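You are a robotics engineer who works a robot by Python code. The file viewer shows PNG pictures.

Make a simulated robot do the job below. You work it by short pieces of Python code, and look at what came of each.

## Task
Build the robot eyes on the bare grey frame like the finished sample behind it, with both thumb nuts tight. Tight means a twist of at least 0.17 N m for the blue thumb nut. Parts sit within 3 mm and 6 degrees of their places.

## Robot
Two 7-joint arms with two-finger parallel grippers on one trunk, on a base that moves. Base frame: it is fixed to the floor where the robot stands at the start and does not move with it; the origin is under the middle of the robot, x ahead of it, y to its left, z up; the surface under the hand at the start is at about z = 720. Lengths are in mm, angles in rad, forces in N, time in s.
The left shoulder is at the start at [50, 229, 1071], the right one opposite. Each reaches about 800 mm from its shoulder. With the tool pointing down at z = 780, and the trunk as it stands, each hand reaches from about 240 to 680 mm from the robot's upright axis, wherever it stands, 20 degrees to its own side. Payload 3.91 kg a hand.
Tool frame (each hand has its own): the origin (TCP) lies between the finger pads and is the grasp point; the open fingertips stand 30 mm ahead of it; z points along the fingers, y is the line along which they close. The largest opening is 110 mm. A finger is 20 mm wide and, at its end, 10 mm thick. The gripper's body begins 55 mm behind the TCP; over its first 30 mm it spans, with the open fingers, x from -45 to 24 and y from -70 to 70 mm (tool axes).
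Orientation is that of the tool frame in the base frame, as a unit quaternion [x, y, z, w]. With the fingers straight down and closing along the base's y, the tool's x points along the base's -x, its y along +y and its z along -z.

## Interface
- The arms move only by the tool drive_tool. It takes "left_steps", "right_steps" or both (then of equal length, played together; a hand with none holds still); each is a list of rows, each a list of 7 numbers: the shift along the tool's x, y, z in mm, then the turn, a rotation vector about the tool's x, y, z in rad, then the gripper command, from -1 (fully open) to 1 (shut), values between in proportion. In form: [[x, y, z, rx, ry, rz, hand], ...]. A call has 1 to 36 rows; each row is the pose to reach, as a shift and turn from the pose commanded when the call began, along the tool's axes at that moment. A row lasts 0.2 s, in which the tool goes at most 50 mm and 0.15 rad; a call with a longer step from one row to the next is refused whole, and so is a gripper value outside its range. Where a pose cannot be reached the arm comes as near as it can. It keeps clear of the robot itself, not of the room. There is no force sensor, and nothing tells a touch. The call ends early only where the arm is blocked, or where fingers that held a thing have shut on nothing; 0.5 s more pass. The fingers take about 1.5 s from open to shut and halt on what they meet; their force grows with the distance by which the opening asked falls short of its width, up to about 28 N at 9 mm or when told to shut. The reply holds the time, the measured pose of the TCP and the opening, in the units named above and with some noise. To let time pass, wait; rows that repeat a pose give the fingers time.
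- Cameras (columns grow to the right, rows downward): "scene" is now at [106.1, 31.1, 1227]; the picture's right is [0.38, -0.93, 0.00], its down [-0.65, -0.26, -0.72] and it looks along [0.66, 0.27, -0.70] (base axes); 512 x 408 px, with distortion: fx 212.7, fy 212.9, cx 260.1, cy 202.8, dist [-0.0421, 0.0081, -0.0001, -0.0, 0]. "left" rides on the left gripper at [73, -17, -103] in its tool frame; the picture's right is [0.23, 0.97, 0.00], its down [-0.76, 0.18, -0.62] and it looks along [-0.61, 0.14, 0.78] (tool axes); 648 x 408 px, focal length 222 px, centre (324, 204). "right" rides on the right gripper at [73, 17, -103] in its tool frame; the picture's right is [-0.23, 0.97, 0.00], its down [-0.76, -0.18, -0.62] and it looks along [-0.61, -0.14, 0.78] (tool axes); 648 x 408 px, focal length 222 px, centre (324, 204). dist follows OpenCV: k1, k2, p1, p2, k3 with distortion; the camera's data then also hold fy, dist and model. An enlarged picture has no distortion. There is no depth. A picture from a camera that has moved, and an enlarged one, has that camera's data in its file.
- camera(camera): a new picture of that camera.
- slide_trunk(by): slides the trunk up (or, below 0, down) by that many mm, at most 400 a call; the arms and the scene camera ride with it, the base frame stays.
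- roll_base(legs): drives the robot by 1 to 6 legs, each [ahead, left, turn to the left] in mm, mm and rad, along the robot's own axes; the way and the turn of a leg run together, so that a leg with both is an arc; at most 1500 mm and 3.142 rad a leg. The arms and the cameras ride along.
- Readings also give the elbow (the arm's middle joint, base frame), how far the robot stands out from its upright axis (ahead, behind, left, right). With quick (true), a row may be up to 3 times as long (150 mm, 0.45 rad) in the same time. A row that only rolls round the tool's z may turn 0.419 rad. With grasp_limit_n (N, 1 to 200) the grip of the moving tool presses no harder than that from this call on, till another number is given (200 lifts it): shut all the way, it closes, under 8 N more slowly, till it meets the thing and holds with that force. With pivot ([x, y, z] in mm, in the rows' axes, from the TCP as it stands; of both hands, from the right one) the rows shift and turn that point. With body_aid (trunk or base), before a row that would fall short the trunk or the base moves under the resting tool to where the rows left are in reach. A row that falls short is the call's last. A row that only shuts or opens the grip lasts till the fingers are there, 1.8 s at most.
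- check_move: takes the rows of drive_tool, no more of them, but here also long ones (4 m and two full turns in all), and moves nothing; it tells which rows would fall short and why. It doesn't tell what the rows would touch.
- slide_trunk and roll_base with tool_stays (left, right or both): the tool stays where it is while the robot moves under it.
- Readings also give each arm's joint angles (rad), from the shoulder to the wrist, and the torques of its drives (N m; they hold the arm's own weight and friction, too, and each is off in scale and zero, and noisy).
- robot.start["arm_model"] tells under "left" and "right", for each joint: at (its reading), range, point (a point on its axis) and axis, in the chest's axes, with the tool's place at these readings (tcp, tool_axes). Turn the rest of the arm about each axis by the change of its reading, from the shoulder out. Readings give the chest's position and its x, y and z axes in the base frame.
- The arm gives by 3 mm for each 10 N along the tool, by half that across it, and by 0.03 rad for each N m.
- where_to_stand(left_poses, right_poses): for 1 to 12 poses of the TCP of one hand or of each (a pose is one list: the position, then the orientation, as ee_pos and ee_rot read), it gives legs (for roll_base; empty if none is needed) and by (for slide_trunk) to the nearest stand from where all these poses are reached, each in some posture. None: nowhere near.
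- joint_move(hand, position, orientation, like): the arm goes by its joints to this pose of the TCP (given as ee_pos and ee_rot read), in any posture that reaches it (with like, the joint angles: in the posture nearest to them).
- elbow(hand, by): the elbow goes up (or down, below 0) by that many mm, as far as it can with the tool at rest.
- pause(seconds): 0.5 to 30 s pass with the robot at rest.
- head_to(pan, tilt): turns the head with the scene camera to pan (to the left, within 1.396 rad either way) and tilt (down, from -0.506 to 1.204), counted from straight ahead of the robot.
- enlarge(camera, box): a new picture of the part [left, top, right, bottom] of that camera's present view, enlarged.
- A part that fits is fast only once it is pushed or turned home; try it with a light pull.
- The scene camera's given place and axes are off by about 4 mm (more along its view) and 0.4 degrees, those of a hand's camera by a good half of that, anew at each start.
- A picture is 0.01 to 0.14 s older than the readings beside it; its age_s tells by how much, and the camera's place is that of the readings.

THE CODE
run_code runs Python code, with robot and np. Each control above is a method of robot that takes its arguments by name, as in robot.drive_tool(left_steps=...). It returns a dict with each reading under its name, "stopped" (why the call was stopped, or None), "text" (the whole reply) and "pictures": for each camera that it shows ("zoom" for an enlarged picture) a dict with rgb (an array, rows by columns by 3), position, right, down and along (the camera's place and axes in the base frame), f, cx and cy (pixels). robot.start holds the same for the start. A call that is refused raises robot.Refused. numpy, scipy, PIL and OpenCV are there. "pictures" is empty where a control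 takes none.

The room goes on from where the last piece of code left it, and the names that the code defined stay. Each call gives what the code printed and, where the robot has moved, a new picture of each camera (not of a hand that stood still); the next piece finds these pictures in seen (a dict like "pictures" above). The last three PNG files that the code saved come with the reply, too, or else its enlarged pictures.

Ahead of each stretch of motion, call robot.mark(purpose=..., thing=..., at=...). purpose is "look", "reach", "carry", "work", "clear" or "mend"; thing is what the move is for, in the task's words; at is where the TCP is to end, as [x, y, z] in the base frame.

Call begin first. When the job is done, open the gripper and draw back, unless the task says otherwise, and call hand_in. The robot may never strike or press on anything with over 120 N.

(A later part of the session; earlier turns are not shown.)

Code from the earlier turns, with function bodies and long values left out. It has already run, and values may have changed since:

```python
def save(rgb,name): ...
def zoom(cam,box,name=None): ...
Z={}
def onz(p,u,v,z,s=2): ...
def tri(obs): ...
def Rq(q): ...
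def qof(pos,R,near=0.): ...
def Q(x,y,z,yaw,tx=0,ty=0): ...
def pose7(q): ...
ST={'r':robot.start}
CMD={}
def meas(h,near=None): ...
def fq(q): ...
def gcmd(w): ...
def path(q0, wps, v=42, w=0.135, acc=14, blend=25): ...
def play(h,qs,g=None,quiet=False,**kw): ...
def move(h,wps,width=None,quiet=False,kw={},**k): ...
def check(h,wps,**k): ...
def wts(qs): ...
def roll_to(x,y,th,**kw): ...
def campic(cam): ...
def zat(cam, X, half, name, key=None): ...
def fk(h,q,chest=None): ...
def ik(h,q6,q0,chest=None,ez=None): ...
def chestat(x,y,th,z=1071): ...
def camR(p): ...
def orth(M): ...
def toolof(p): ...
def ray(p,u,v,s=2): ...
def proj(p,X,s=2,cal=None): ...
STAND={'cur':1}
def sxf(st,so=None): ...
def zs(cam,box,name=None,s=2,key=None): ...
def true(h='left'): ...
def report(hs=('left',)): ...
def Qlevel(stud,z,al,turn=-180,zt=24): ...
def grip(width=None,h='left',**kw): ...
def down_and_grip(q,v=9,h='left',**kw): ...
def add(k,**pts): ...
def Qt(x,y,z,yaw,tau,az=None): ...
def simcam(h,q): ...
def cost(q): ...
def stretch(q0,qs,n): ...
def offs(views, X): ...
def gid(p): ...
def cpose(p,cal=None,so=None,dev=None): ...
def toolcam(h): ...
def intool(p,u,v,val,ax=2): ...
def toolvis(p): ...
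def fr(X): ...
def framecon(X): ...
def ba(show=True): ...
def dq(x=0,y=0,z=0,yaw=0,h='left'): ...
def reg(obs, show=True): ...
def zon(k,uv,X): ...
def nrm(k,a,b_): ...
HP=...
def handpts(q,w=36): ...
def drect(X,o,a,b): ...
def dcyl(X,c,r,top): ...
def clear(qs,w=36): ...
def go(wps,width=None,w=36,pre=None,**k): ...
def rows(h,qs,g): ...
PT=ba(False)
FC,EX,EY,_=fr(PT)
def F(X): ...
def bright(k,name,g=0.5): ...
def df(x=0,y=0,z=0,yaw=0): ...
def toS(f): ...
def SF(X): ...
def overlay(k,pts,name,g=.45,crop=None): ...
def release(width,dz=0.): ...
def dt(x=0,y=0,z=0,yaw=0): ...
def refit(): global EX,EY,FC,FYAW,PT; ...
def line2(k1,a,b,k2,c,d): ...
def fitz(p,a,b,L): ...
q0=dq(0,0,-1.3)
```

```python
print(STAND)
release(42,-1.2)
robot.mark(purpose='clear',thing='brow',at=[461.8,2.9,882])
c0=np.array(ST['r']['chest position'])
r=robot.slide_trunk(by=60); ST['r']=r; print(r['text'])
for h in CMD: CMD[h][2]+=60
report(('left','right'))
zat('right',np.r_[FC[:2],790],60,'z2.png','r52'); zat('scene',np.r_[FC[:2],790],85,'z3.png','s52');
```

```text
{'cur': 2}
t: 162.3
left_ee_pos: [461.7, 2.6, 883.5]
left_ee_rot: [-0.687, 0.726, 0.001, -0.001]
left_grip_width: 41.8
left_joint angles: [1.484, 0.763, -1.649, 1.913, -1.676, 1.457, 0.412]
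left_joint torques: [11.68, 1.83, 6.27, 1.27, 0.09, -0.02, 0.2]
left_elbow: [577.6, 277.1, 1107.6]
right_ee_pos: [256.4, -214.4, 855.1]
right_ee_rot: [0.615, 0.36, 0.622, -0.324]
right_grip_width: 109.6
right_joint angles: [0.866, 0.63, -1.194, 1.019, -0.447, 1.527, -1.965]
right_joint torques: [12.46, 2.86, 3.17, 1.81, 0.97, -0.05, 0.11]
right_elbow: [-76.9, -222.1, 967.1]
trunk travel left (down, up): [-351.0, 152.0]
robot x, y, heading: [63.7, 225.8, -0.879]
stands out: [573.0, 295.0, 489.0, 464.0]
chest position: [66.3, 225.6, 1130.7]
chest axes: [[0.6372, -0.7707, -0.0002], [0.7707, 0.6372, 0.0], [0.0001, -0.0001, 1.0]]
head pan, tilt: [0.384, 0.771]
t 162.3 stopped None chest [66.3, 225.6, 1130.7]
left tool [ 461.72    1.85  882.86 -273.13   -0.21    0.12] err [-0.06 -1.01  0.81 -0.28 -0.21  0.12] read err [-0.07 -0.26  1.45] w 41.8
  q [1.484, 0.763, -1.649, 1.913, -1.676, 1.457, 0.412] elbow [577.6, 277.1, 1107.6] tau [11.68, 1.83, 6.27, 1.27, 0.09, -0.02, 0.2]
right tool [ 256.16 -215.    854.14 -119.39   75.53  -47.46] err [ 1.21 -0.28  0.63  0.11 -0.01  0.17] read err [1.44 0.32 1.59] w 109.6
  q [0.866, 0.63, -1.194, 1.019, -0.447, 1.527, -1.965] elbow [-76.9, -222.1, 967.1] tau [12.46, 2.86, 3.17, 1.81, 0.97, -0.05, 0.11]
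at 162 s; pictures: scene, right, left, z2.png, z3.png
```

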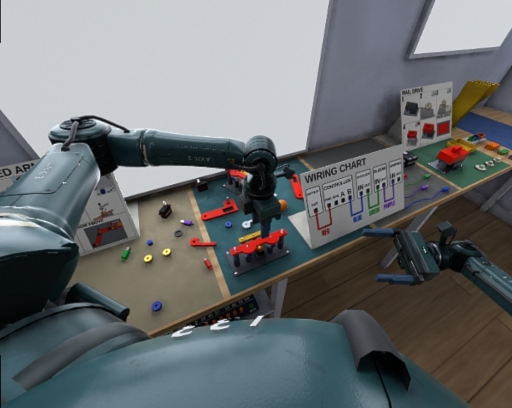

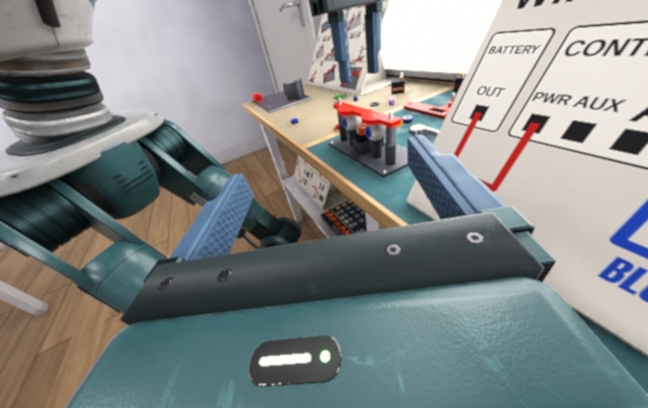

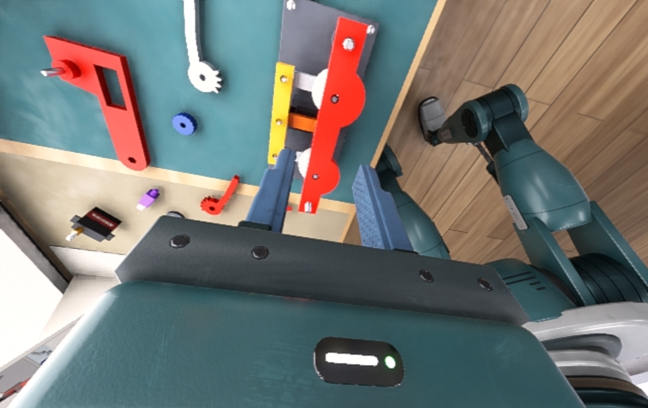

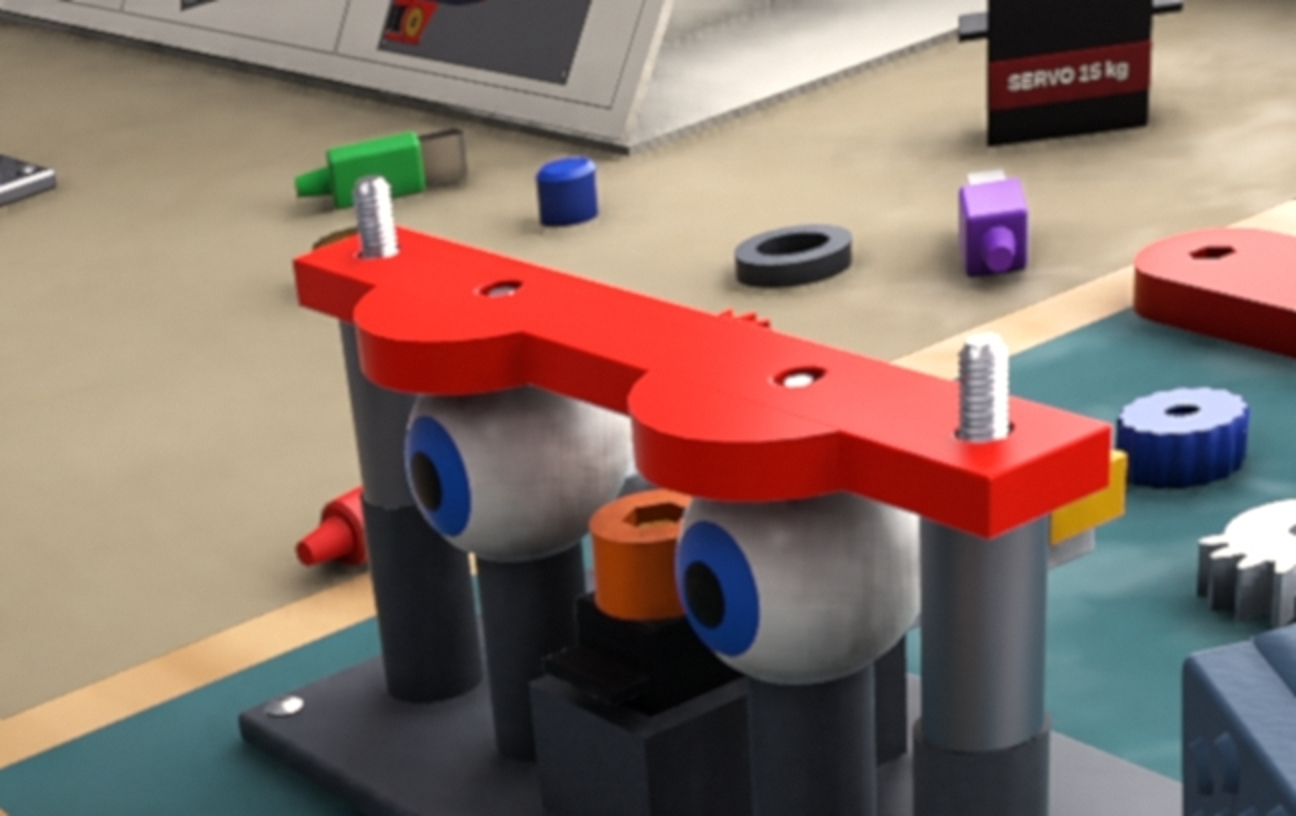

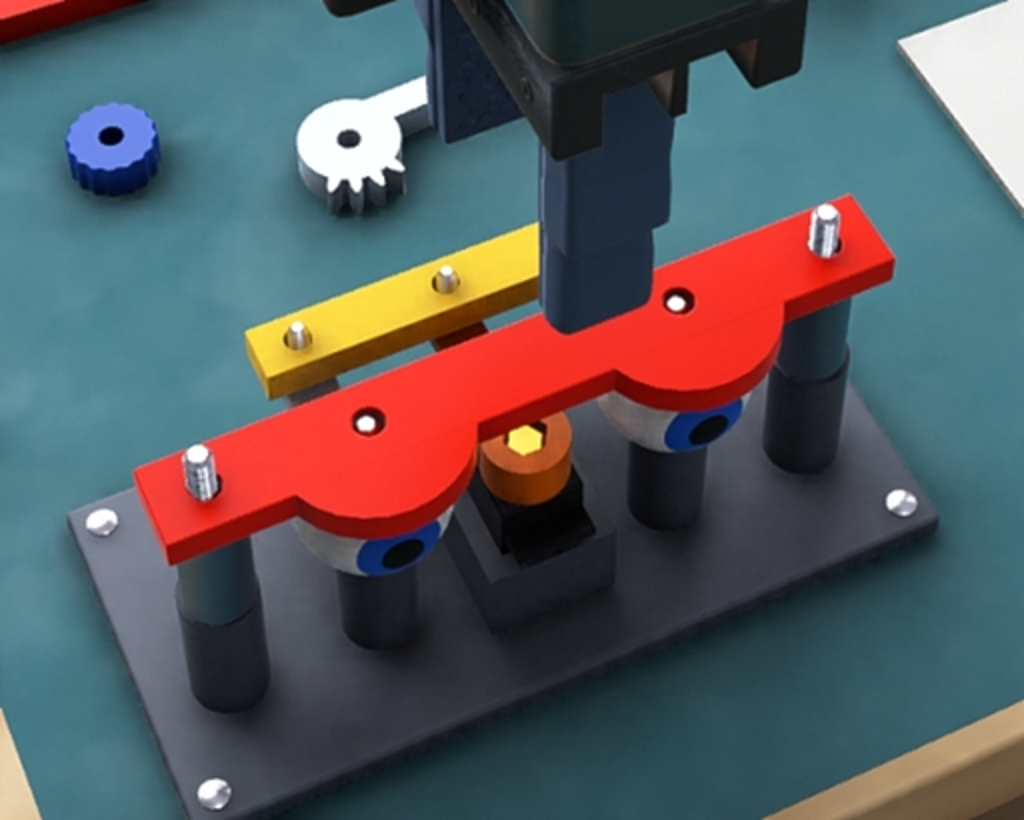

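```python
reg({'r52':{'studR':(985,338),'studL':(372,179),'nutR':(1183,409.5),'scrNL':(285,706)}})
print('brow top',zon('r52',(984,432),PT['studR']),zon('r52',(379,254),PT['studL']),zon('r52',(799,377),PT['pinR']),zon('r52',(501,288),PT['pinL']))
robot.mark(purpose='reach',thing='blue thumb nut',at=[456,308.8,751])
yw=-200
go([Q(462,190,862,-225),Q(456.3,308.6,802,yw),Q(456.3,308.6,773,yw)],w=42,v=[42,42,9],blend=22)
X=PT['nutL']
zat('left',X,35,'z1.png','l53'); zat('right',X+[0,0,10],35,'z2.png','r53'); zat('scene',X,60,'z3.png','s53');
```

```text
reg ['r52'] [-0.59 -0.75 -0.63  0.1   0.3   0.24] res [ 0.5  0.5 -0.7 -0.2  0.1  0.1 -0.  -0.3]
brow top 800.7265943559723 800.4729914705787 800.7512083073473 800.8182798895023
clear: poster 211 chart 100 studs 34 jig 161 sample 208 minz 743
15 every row is in reach
t 165.6 stopped None chest [66.1, 225.7, 1130.3]
left tool [ 454.85  309.    773.28 -199.94   -0.42   -0.05] err [-1.45  0.4   0.28  0.06 -0.42 -0.05] read err [-0.6  0.3  0.6] w 41.8
  q [1.136, 1.726, -1.993, 2.442, -2.253, 1.002, 1.436] elbow [491.6, 554.0, 1137.5] tau [1.02, 4.64, 2.79, 3.63, -0.13, -0.1, 0.15]
at 166 s; pictures: scene, left, z1.png, z2.png, z3.png
```

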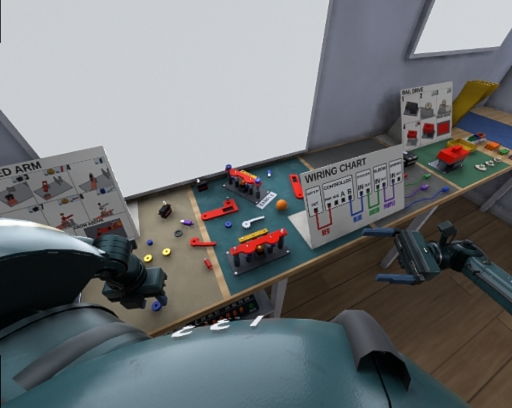

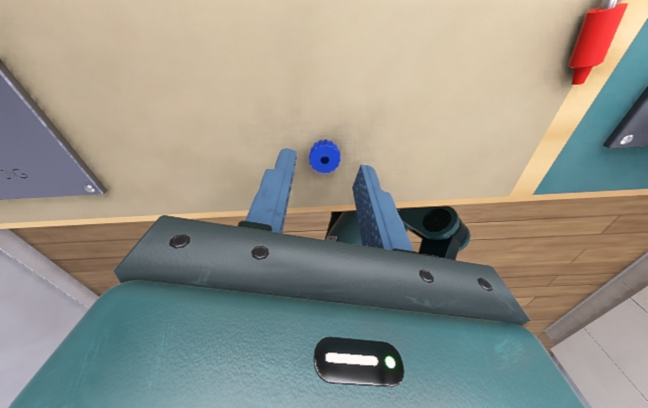

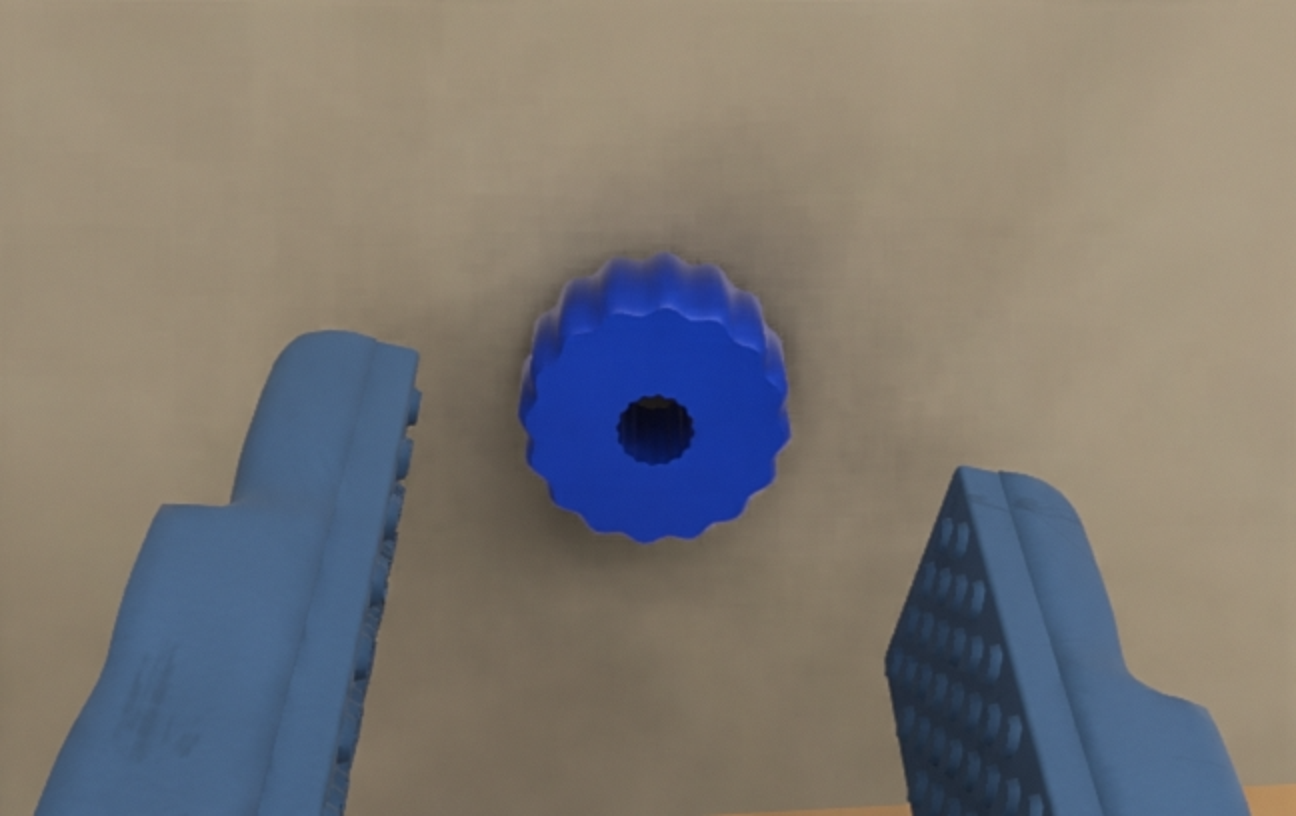

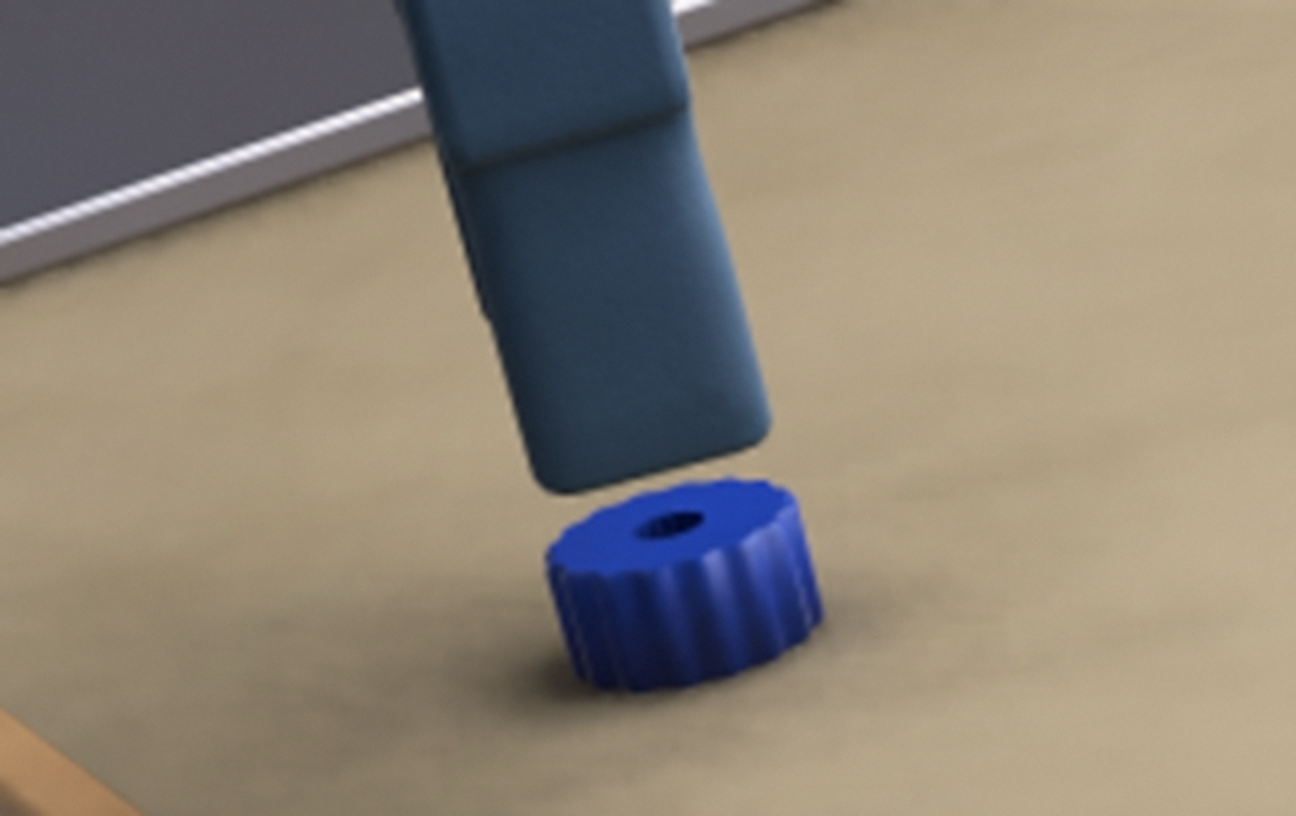

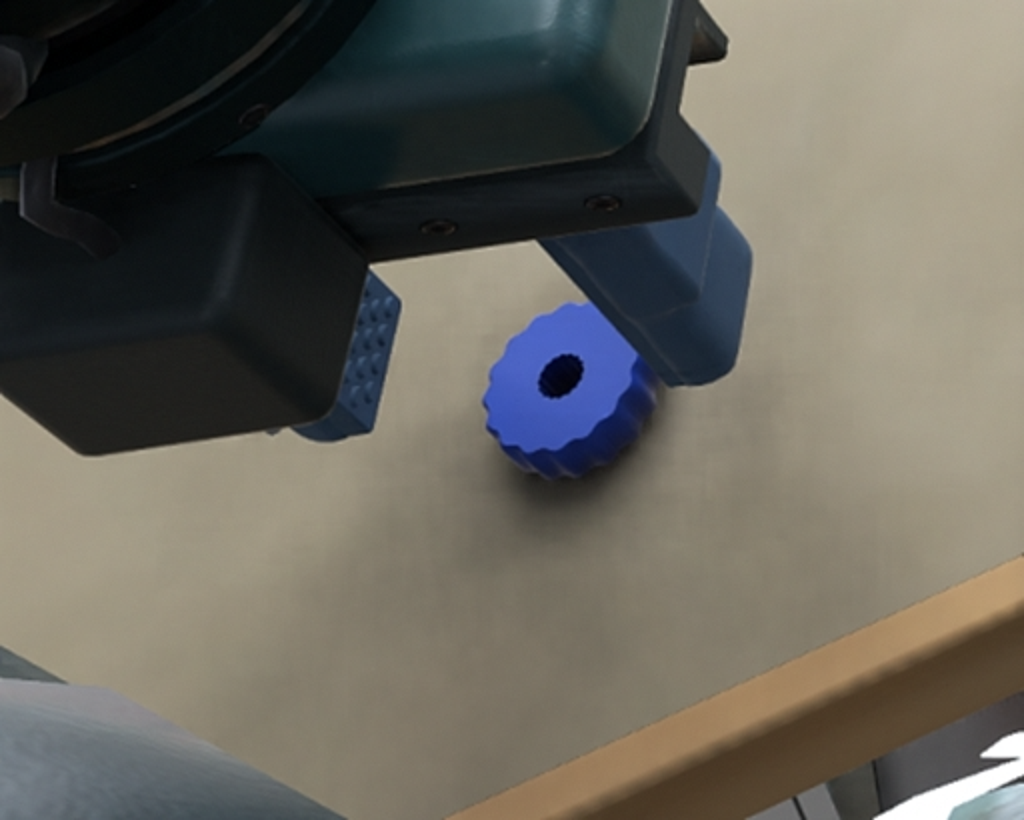

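```python
p=Z['l53']; X,e=tri([('l53',656,430),('r53',670,525),('s53',561,376)]); print(X,e)
P,R=toolvis(p); print(P, R.T@(X-P))
RID=[(665,308),(718,322),(761,352),(786,392),(790,436),(774,480),(741,516),(696,537),(646,543),(597,530),(556,503),(530,464),(523,419)]
for zt in (43,44):
    c=intool(p,656,430,zt); pts=np.array([intool(p,*uv,zt) for uv in RID])-c
    print(c, np.hypot(pts[:,0],pts[:,1]).mean(), np.degrees(np.arctan2(pts[:,1],pts[:,0]))%22.5)
print(onz(Z['r53'],695,640,719.5), zon('r53',(697,641),X))
```

```text
[455.45 308.97 730.15] [0.46 0.33 0.6 ]
[454.85 309.   773.28] [ 0.44 -0.46 43.13]
[ 0.5  -0.94 43.  ] 11.424189356642342 [13.08 14.24 15.   14.07 12.35 12.09 12.6  13.12 13.84 14.89 15.49 15.37 14.74]
[-0.01 -0.81 44.  ] 11.502356201492724 [13.08 14.24 15.   14.07 12.35 12.09 12.6  13.12 13.84 14.89 15.49 15.37 14.74]
[455.1  310.25 719.5 ] 719.7057516828338
at 166 s; pictures: none, as the robot has not moved
```

```python
down_and_grip(dt(0.3,-0.5,-20.8),v=8)
X=PT['nutL']
zat('left',X,35,'z1.png','l54'); zat('right',X+[0,0,10],35,'z2.png','r54');
```

```text
t 167.5 stopped None chest [66.0, 225.8, 1130.3]
left tool [ 457.16  308.34  752.98 -199.86   -0.34   -0.06] err [ 0.4  -0.63  0.78  0.14 -0.34 -0.06] read err [ 0.65 -0.37  1.8 ] w 22.7
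  q [1.107, 1.665, -2.028, 2.382, -2.307, 0.949, 1.485] elbow [504.5, 541.9, 1126.0] tau [1.95, 4.43, 3.0, 3.32, -0.04, -0.05, 0.1]
at 168 s; pictures: scene, left, z1.png, z2.png
```

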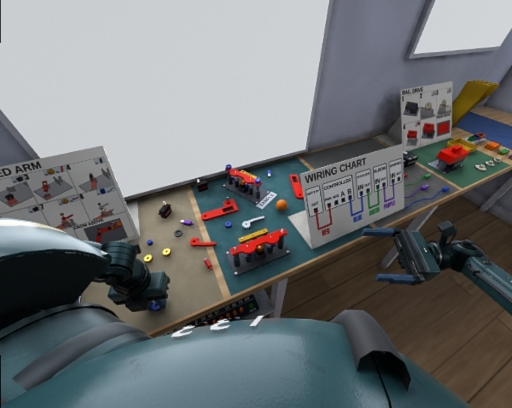

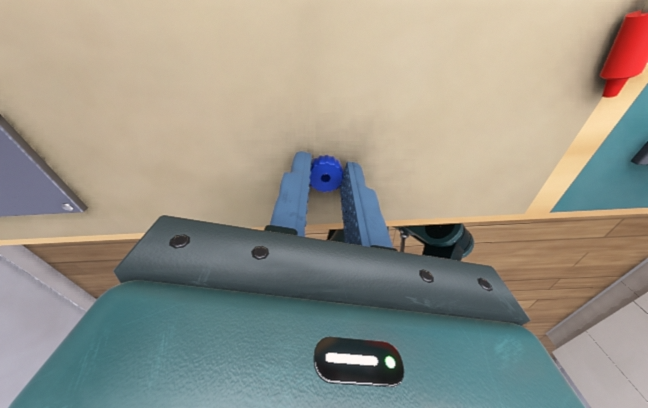

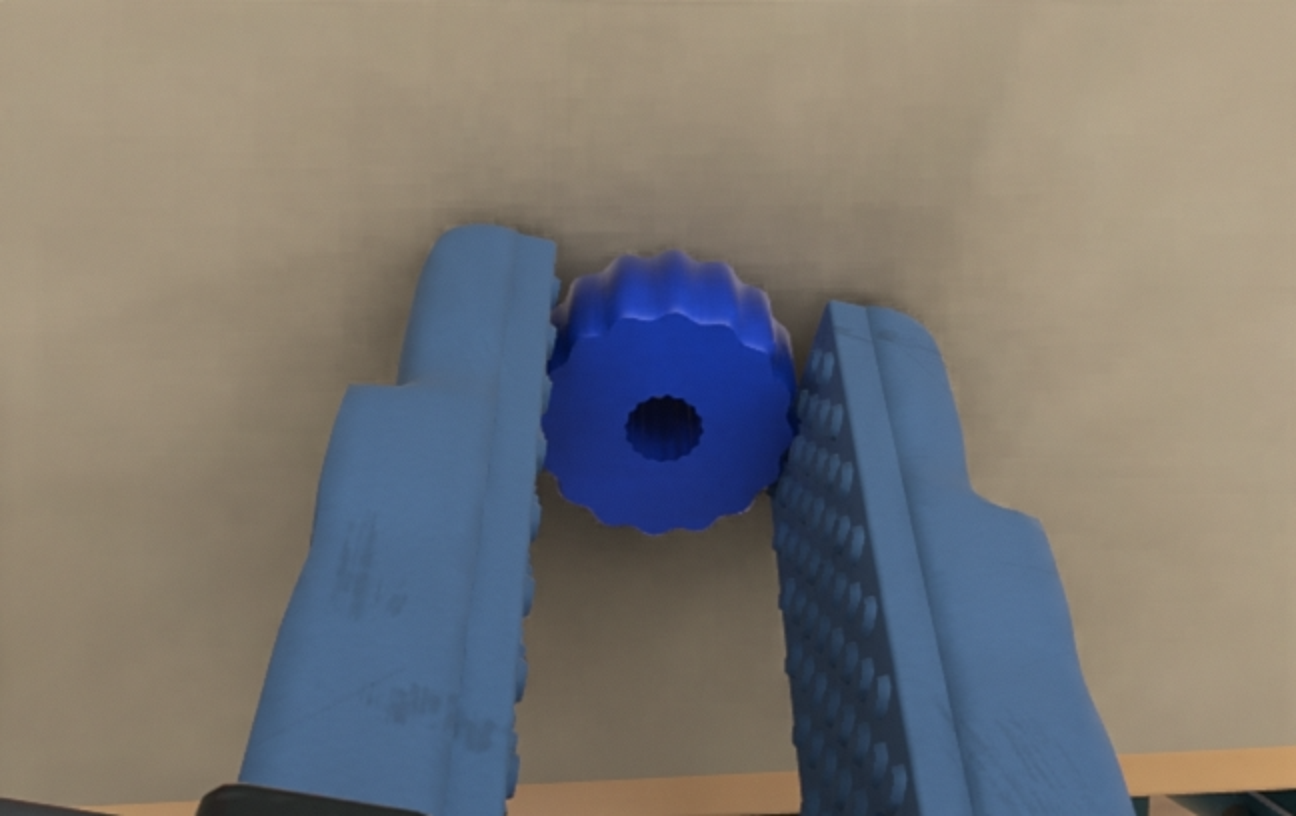

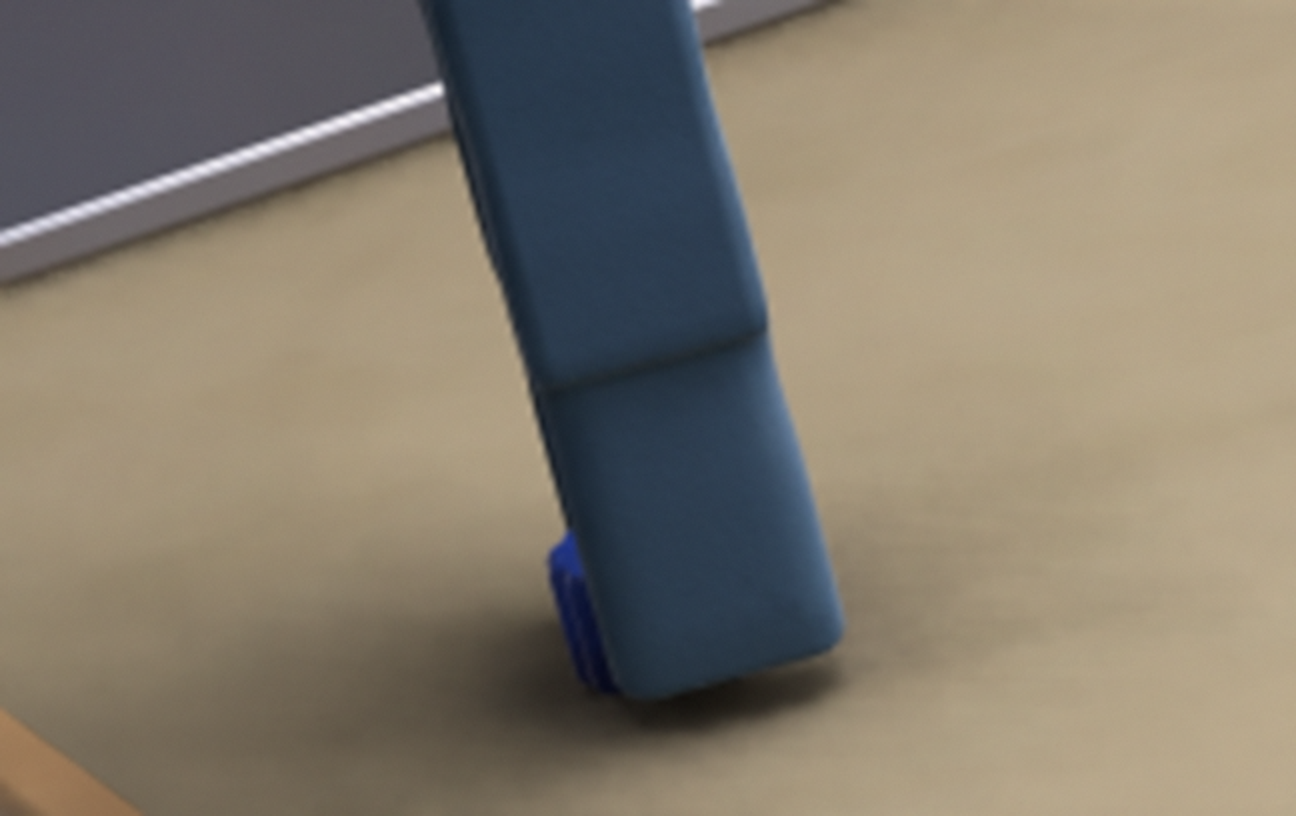

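```python
p=Z['l54']
RID=[(624,316),(676,312),(729,325),(771,353),(749,510),(705,530),(656,535),(605,524),(565,498)]
for zt in (22,23,24):
    c=intool(p,664.5,428.5,zt); pts=np.array([intool(p,*uv,zt) for uv in RID])-c
    print(c, np.hypot(pts[:,0],pts[:,1]).mean(), np.degrees(np.arctan2(pts[:,1],pts[:,0]))%22.5)
a=intool(p,676,312,23); print(a,intool(p,675,249,a[0],0))
```

```text
[-1.64 -0.09 22.  ] 11.440229612697884 [14.61 13.96 14.73 14.64 12.83 12.9  13.05 14.72 15.06]
[-2.25  0.06 23.  ] 11.531640774049832 [14.61 13.96 14.73 14.64 12.83 12.9  13.05 14.72 15.06]
[-2.86  0.22 24.  ] 11.623051935401781 [14.61 13.96 14.73 14.64 12.83 12.9  13.05 14.72 15.06]
[ 9.03 -1.63 23.  ] [ 9.03 -1.55 34.64]
at 168 s; pictures: none, as the robot has not moved
```

```python
NO=np.array([-2.05,0.0,0.])
def Qn(x,y,z,yaw):
    q=Q(x,y,z,yaw); q[:3]-=Rq(q)@NO; return q
robot.mark(purpose='carry',thing='blue thumb nut',at=[467.5,78.2,844])
sx,sy=466.6-0.5,76.7-0.8
go([dq(0,0,35),Q(466,180,874,-145),Qn(sx,sy,874,-122),Qn(sx,sy,849.5,-122)],w=23,v=[20,40,36,6],blend=16,acc=11)
X=PT['studL']
zat('left',X,35,'z1.png','l55'); zat('right',X+[0,0,5],30,'z2.png','r55'); zat('scene',X,60,'z3.png','s55');
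```

```text
clear: poster 205 chart 182 studs 13 jig 158 sample 223 minz 731
18 every row is in reach
t 171.5 stopped None chest [65.7, 227.0, 1131.4]
left tool [ 468.01   78.21  850.79 -122.29   -0.     -0.04] err [ 0.82  0.58  1.29 -0.29 -0.   -0.04] read err [ 2.51 -0.44  1.6 ] w 22.7
  q [1.108, 0.983, -1.351, 2.119, -1.873, 1.557, 2.998] elbow [575.1, 365.1, 1053.8] tau [9.02, 2.68, 5.23, 2.42, -0.04, -0.13, 0.1]
at 172 s; pictures: scene, left, z1.png, z2.png, z3.png
```

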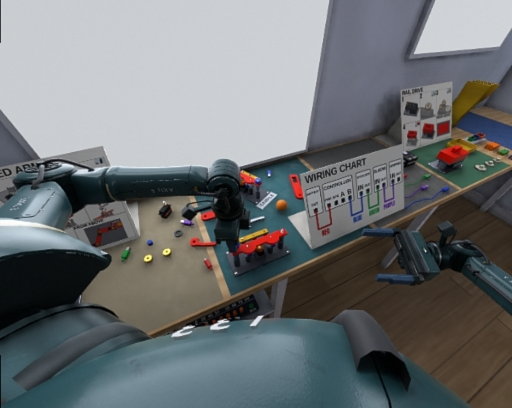

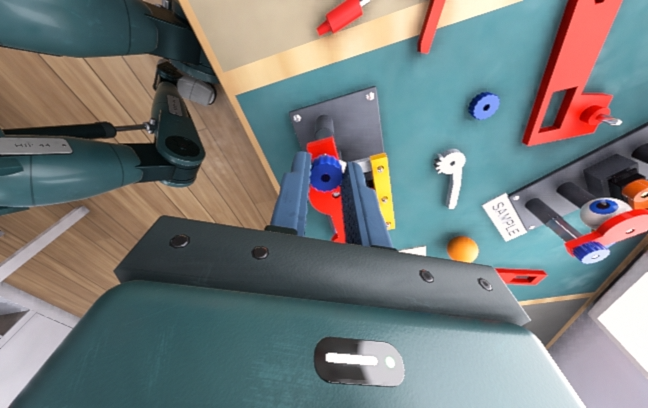

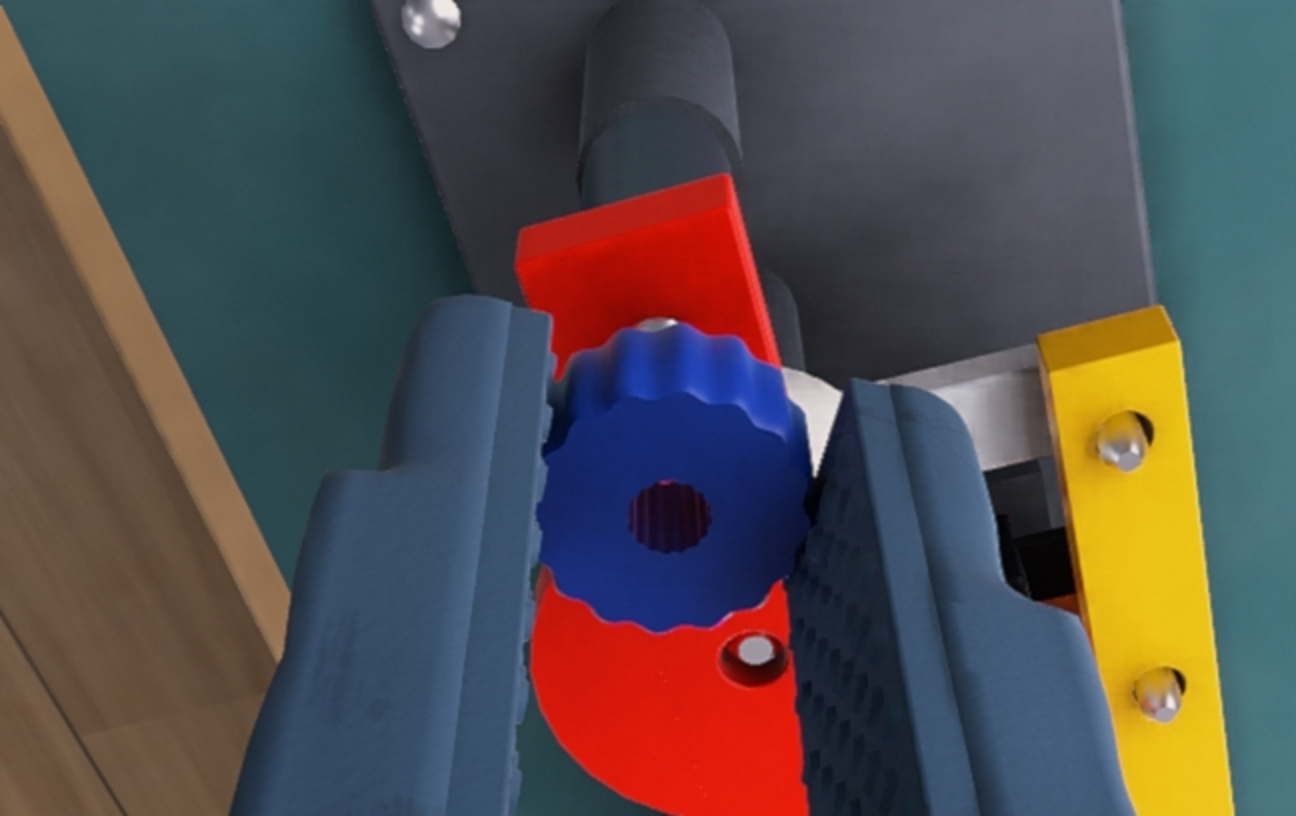

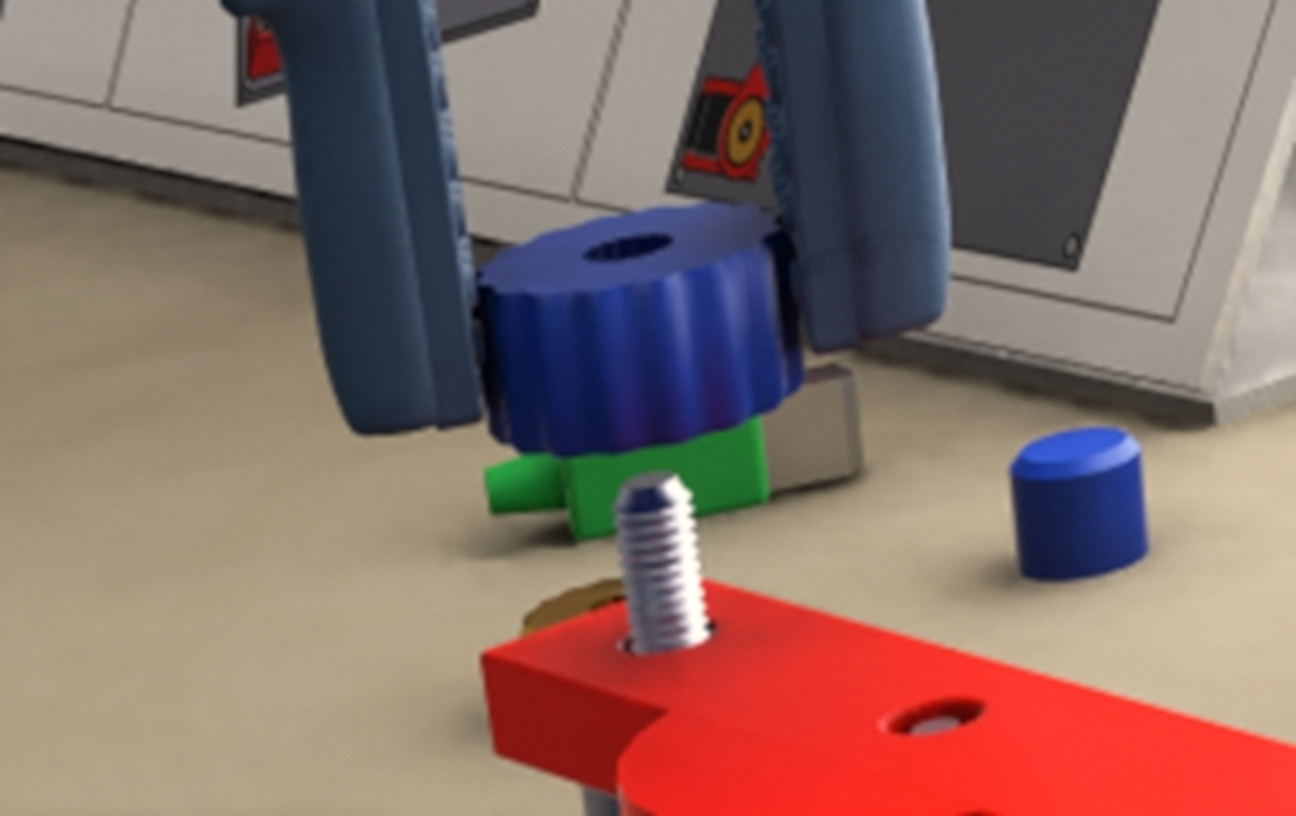

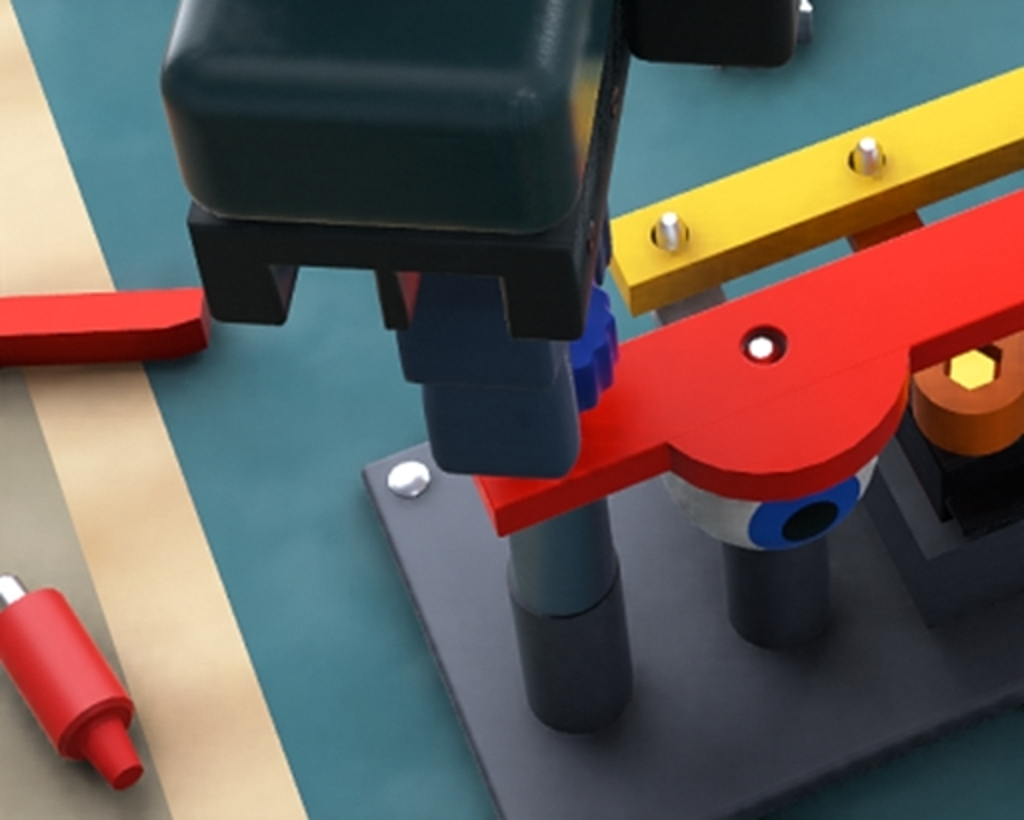

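```python
zat('right',np.r_[FC[:2],790],60,'z2.png','r55w'); zs('left',[270,70,510,221],'z1.png',key='l55w')
reg({'r55':{'studL':(652,478),'pinL':(934,722)}})
reg({'l55':{'pinL':(756,650),'scrNL':(431,20)}})
reg({'s55':{'pinL':(761,348),'scrFL':(409,479)}})
X,e=tri([('l55',670,517),('r55',628,247)]); print(X-PT['studL'],e)
P,R=toolvis(Z['l55']); print(P,R.T@(X-P))
offs([('r55',(628,247),(652,478)),('l55',(670,517),(659,325))],PT['studL'])
o,d=ray(Z['s55'],618,332); n=np.array([d[1],-d[0]])/np.hypot(*d[:2]); print('nut right edge from stud axis',(o[:2]-PT['studL'][:2])@n,n)
```

```text
reg ['r55'] [ 0.07 -1.08 -0.31 -0.01 -0.02 -0.12] res [-1.3 -1.   1.4  1. ]
reg ['l55'] [-0.04 -0.6   0.28 -0.2   0.08  0.06] res [ 0.1  0.  -0.1  0.2]
reg ['s55'] [-0.05  0.12 -0.09  0.05  0.07  0.03] res [-0.2  0.   0.2  0.1]
[ 0.14 -0.99 15.92] [0.06 0.06]
[467.97  77.59 851.08] [-2.19 -0.03 22.97]
r55 az 56.8 off(left+) -0.45 z part 827.94 z target 812.04
l55 az -108.6 off(left+) 0.71 z part 829.57 z target 795.96
offset [0.97 0.67] res [0. 0.]
nut right edge from stud axis 13.148594495894379 [-0.32 -0.95]
at 172 s; pictures: z2.png, z1.png
```

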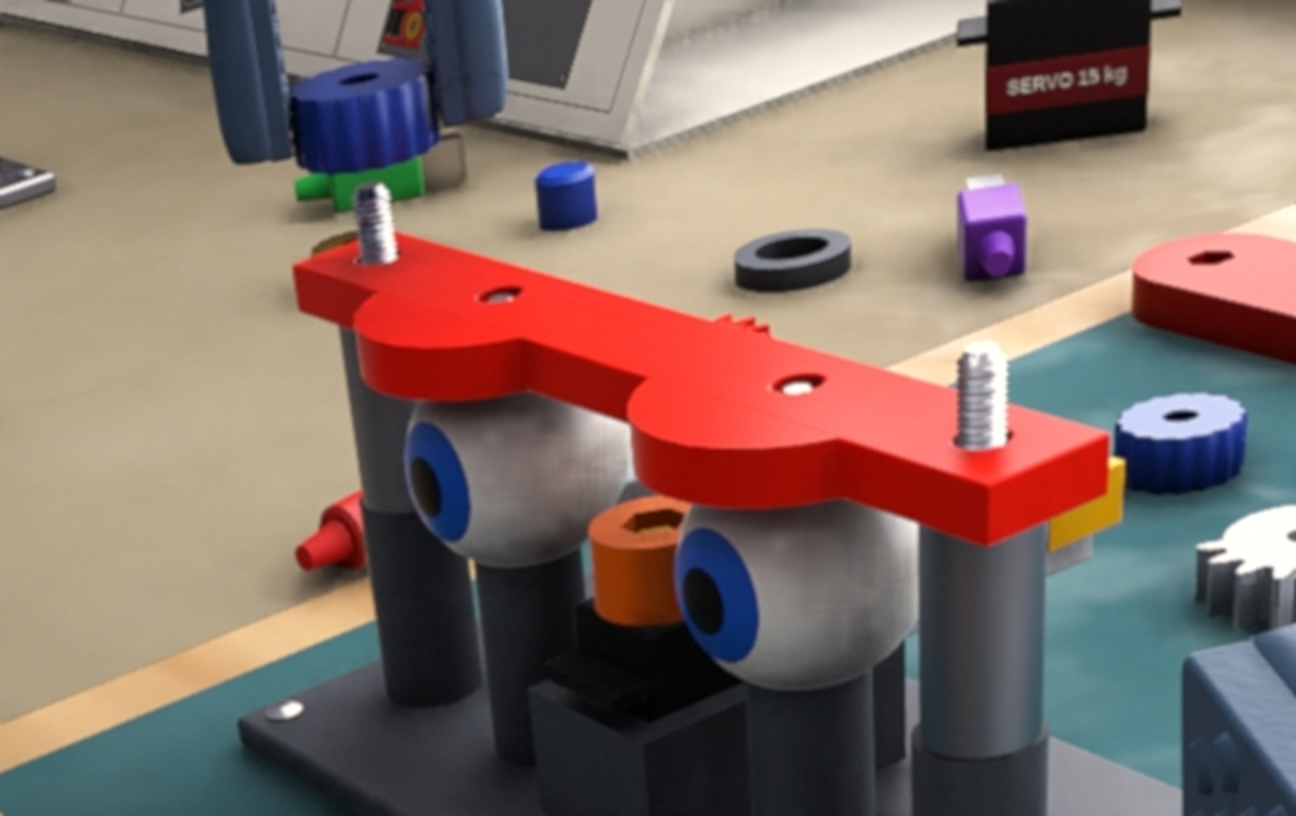

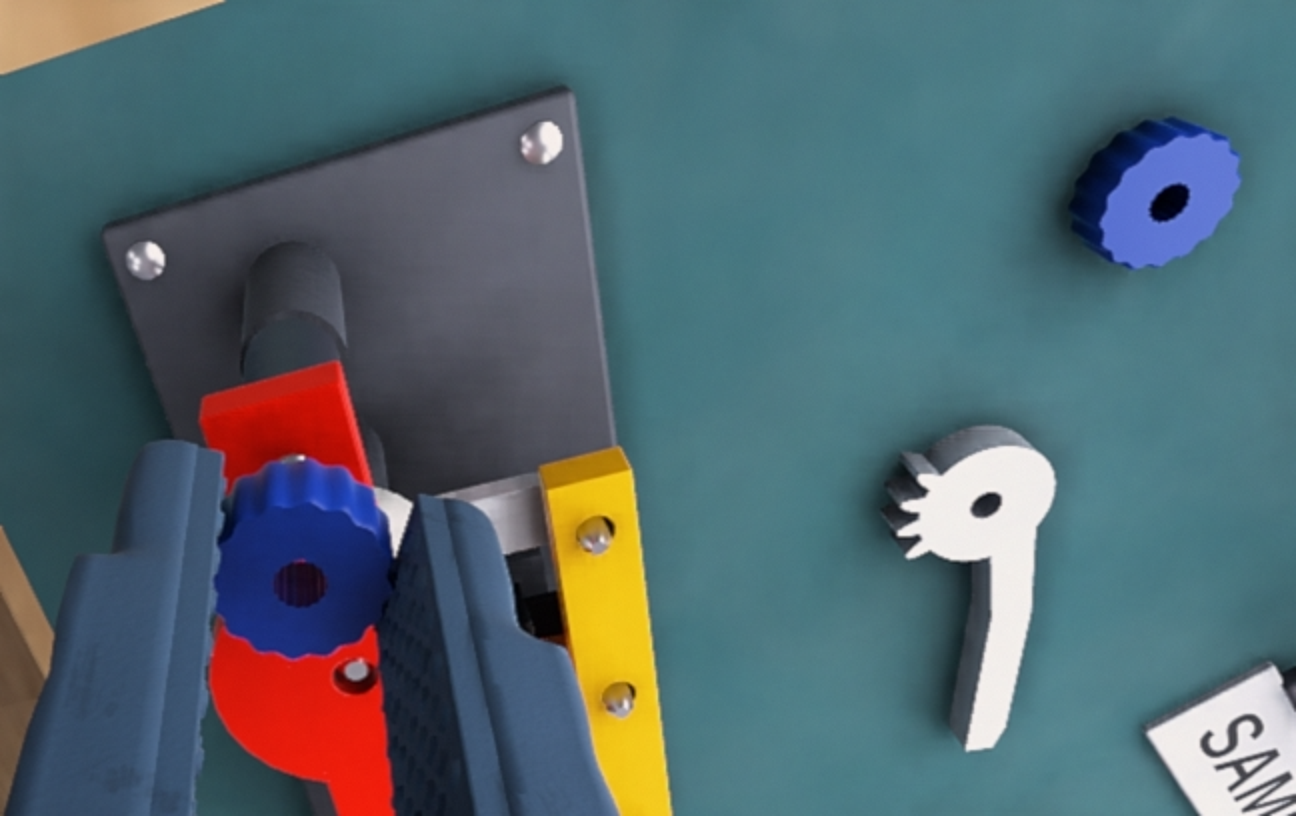

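```python
reg({'r55':{'studL':(652,478)},'r55w':{'studR':(983,345),'studL':(372,185),'nutR':(1181,415),'scrNL':(285,711)}})
reg({'l55':{'pinL':(756,650),'scrNL':(431,20)},'l55w':{'pinL':(356.5,670),'scrNL':(146,260),'scrFL':(541,143),'nutR':(1169.5,202.5),'wgear':(986.5,504.5)}})
X,e=tri([('l55',670,517),('r55',628,247)]); print(X-PT['studL'],e)
P,R=toolvis(Z['l55']); print(P,R.T@(X-P),fq(qof(P,R,CMD['left'][3])))
```

```text
reg ['r55', 'r55w'] [-0.17 -0.74 -0.35  0.35 -0.13 -0.55] res [ 0.3  0.1  0.2  0.6 -1.  -0.3  0.5 -0.1 -0.2 -0.7]
reg ['l55', 'l55w'] [-0.1  -0.72  0.15  0.06  0.59  0.86] res [ 0.2  0.   0.1 -0.1  0.1  0.5 -0.4  0.5 -0.   0.3 -0.4 -0.6  0.2 -0.4]
[ 0.07 -0.87 16.08] [0.13 0.13]
[467.92  77.48 850.94] [-2.   -0.15 22.67] [ 467.92   77.48  850.94 -122.24    0.     -0.  ]
at 172 s; pictures: none, as the robot has not moved
```

```python
move('left',[dq(-0.1,0.8,-1),dq(-0.1,0.8,-8.5)],v=[2,3],acc=3,blend=0.5)
X=PT['studL']
zat('left',X,35,'z1.png','l56'); zat('right',X+[0,0,5],30,'z2.png','r56');
```

```text
t 172.5 stopped None chest [65.8, 227.0, 1131.4]
left tool [ 467.42   78.39  843.48 -122.14    0.02    0.01] err [ 0.33 -0.05  2.48 -0.14  0.02  0.01] read err [ 1.61 -0.14  2.3 ] w 22.7
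  q [1.094, 0.981, -1.36, 2.115, -1.892, 1.543, 2.998] elbow [572.9, 359.2, 1050.1] tau [8.77, 2.27, 5.1, 2.69, 0.1, -0.08, 0.12]
at 173 s; pictures: scene, left, z1.png, z2.png
```

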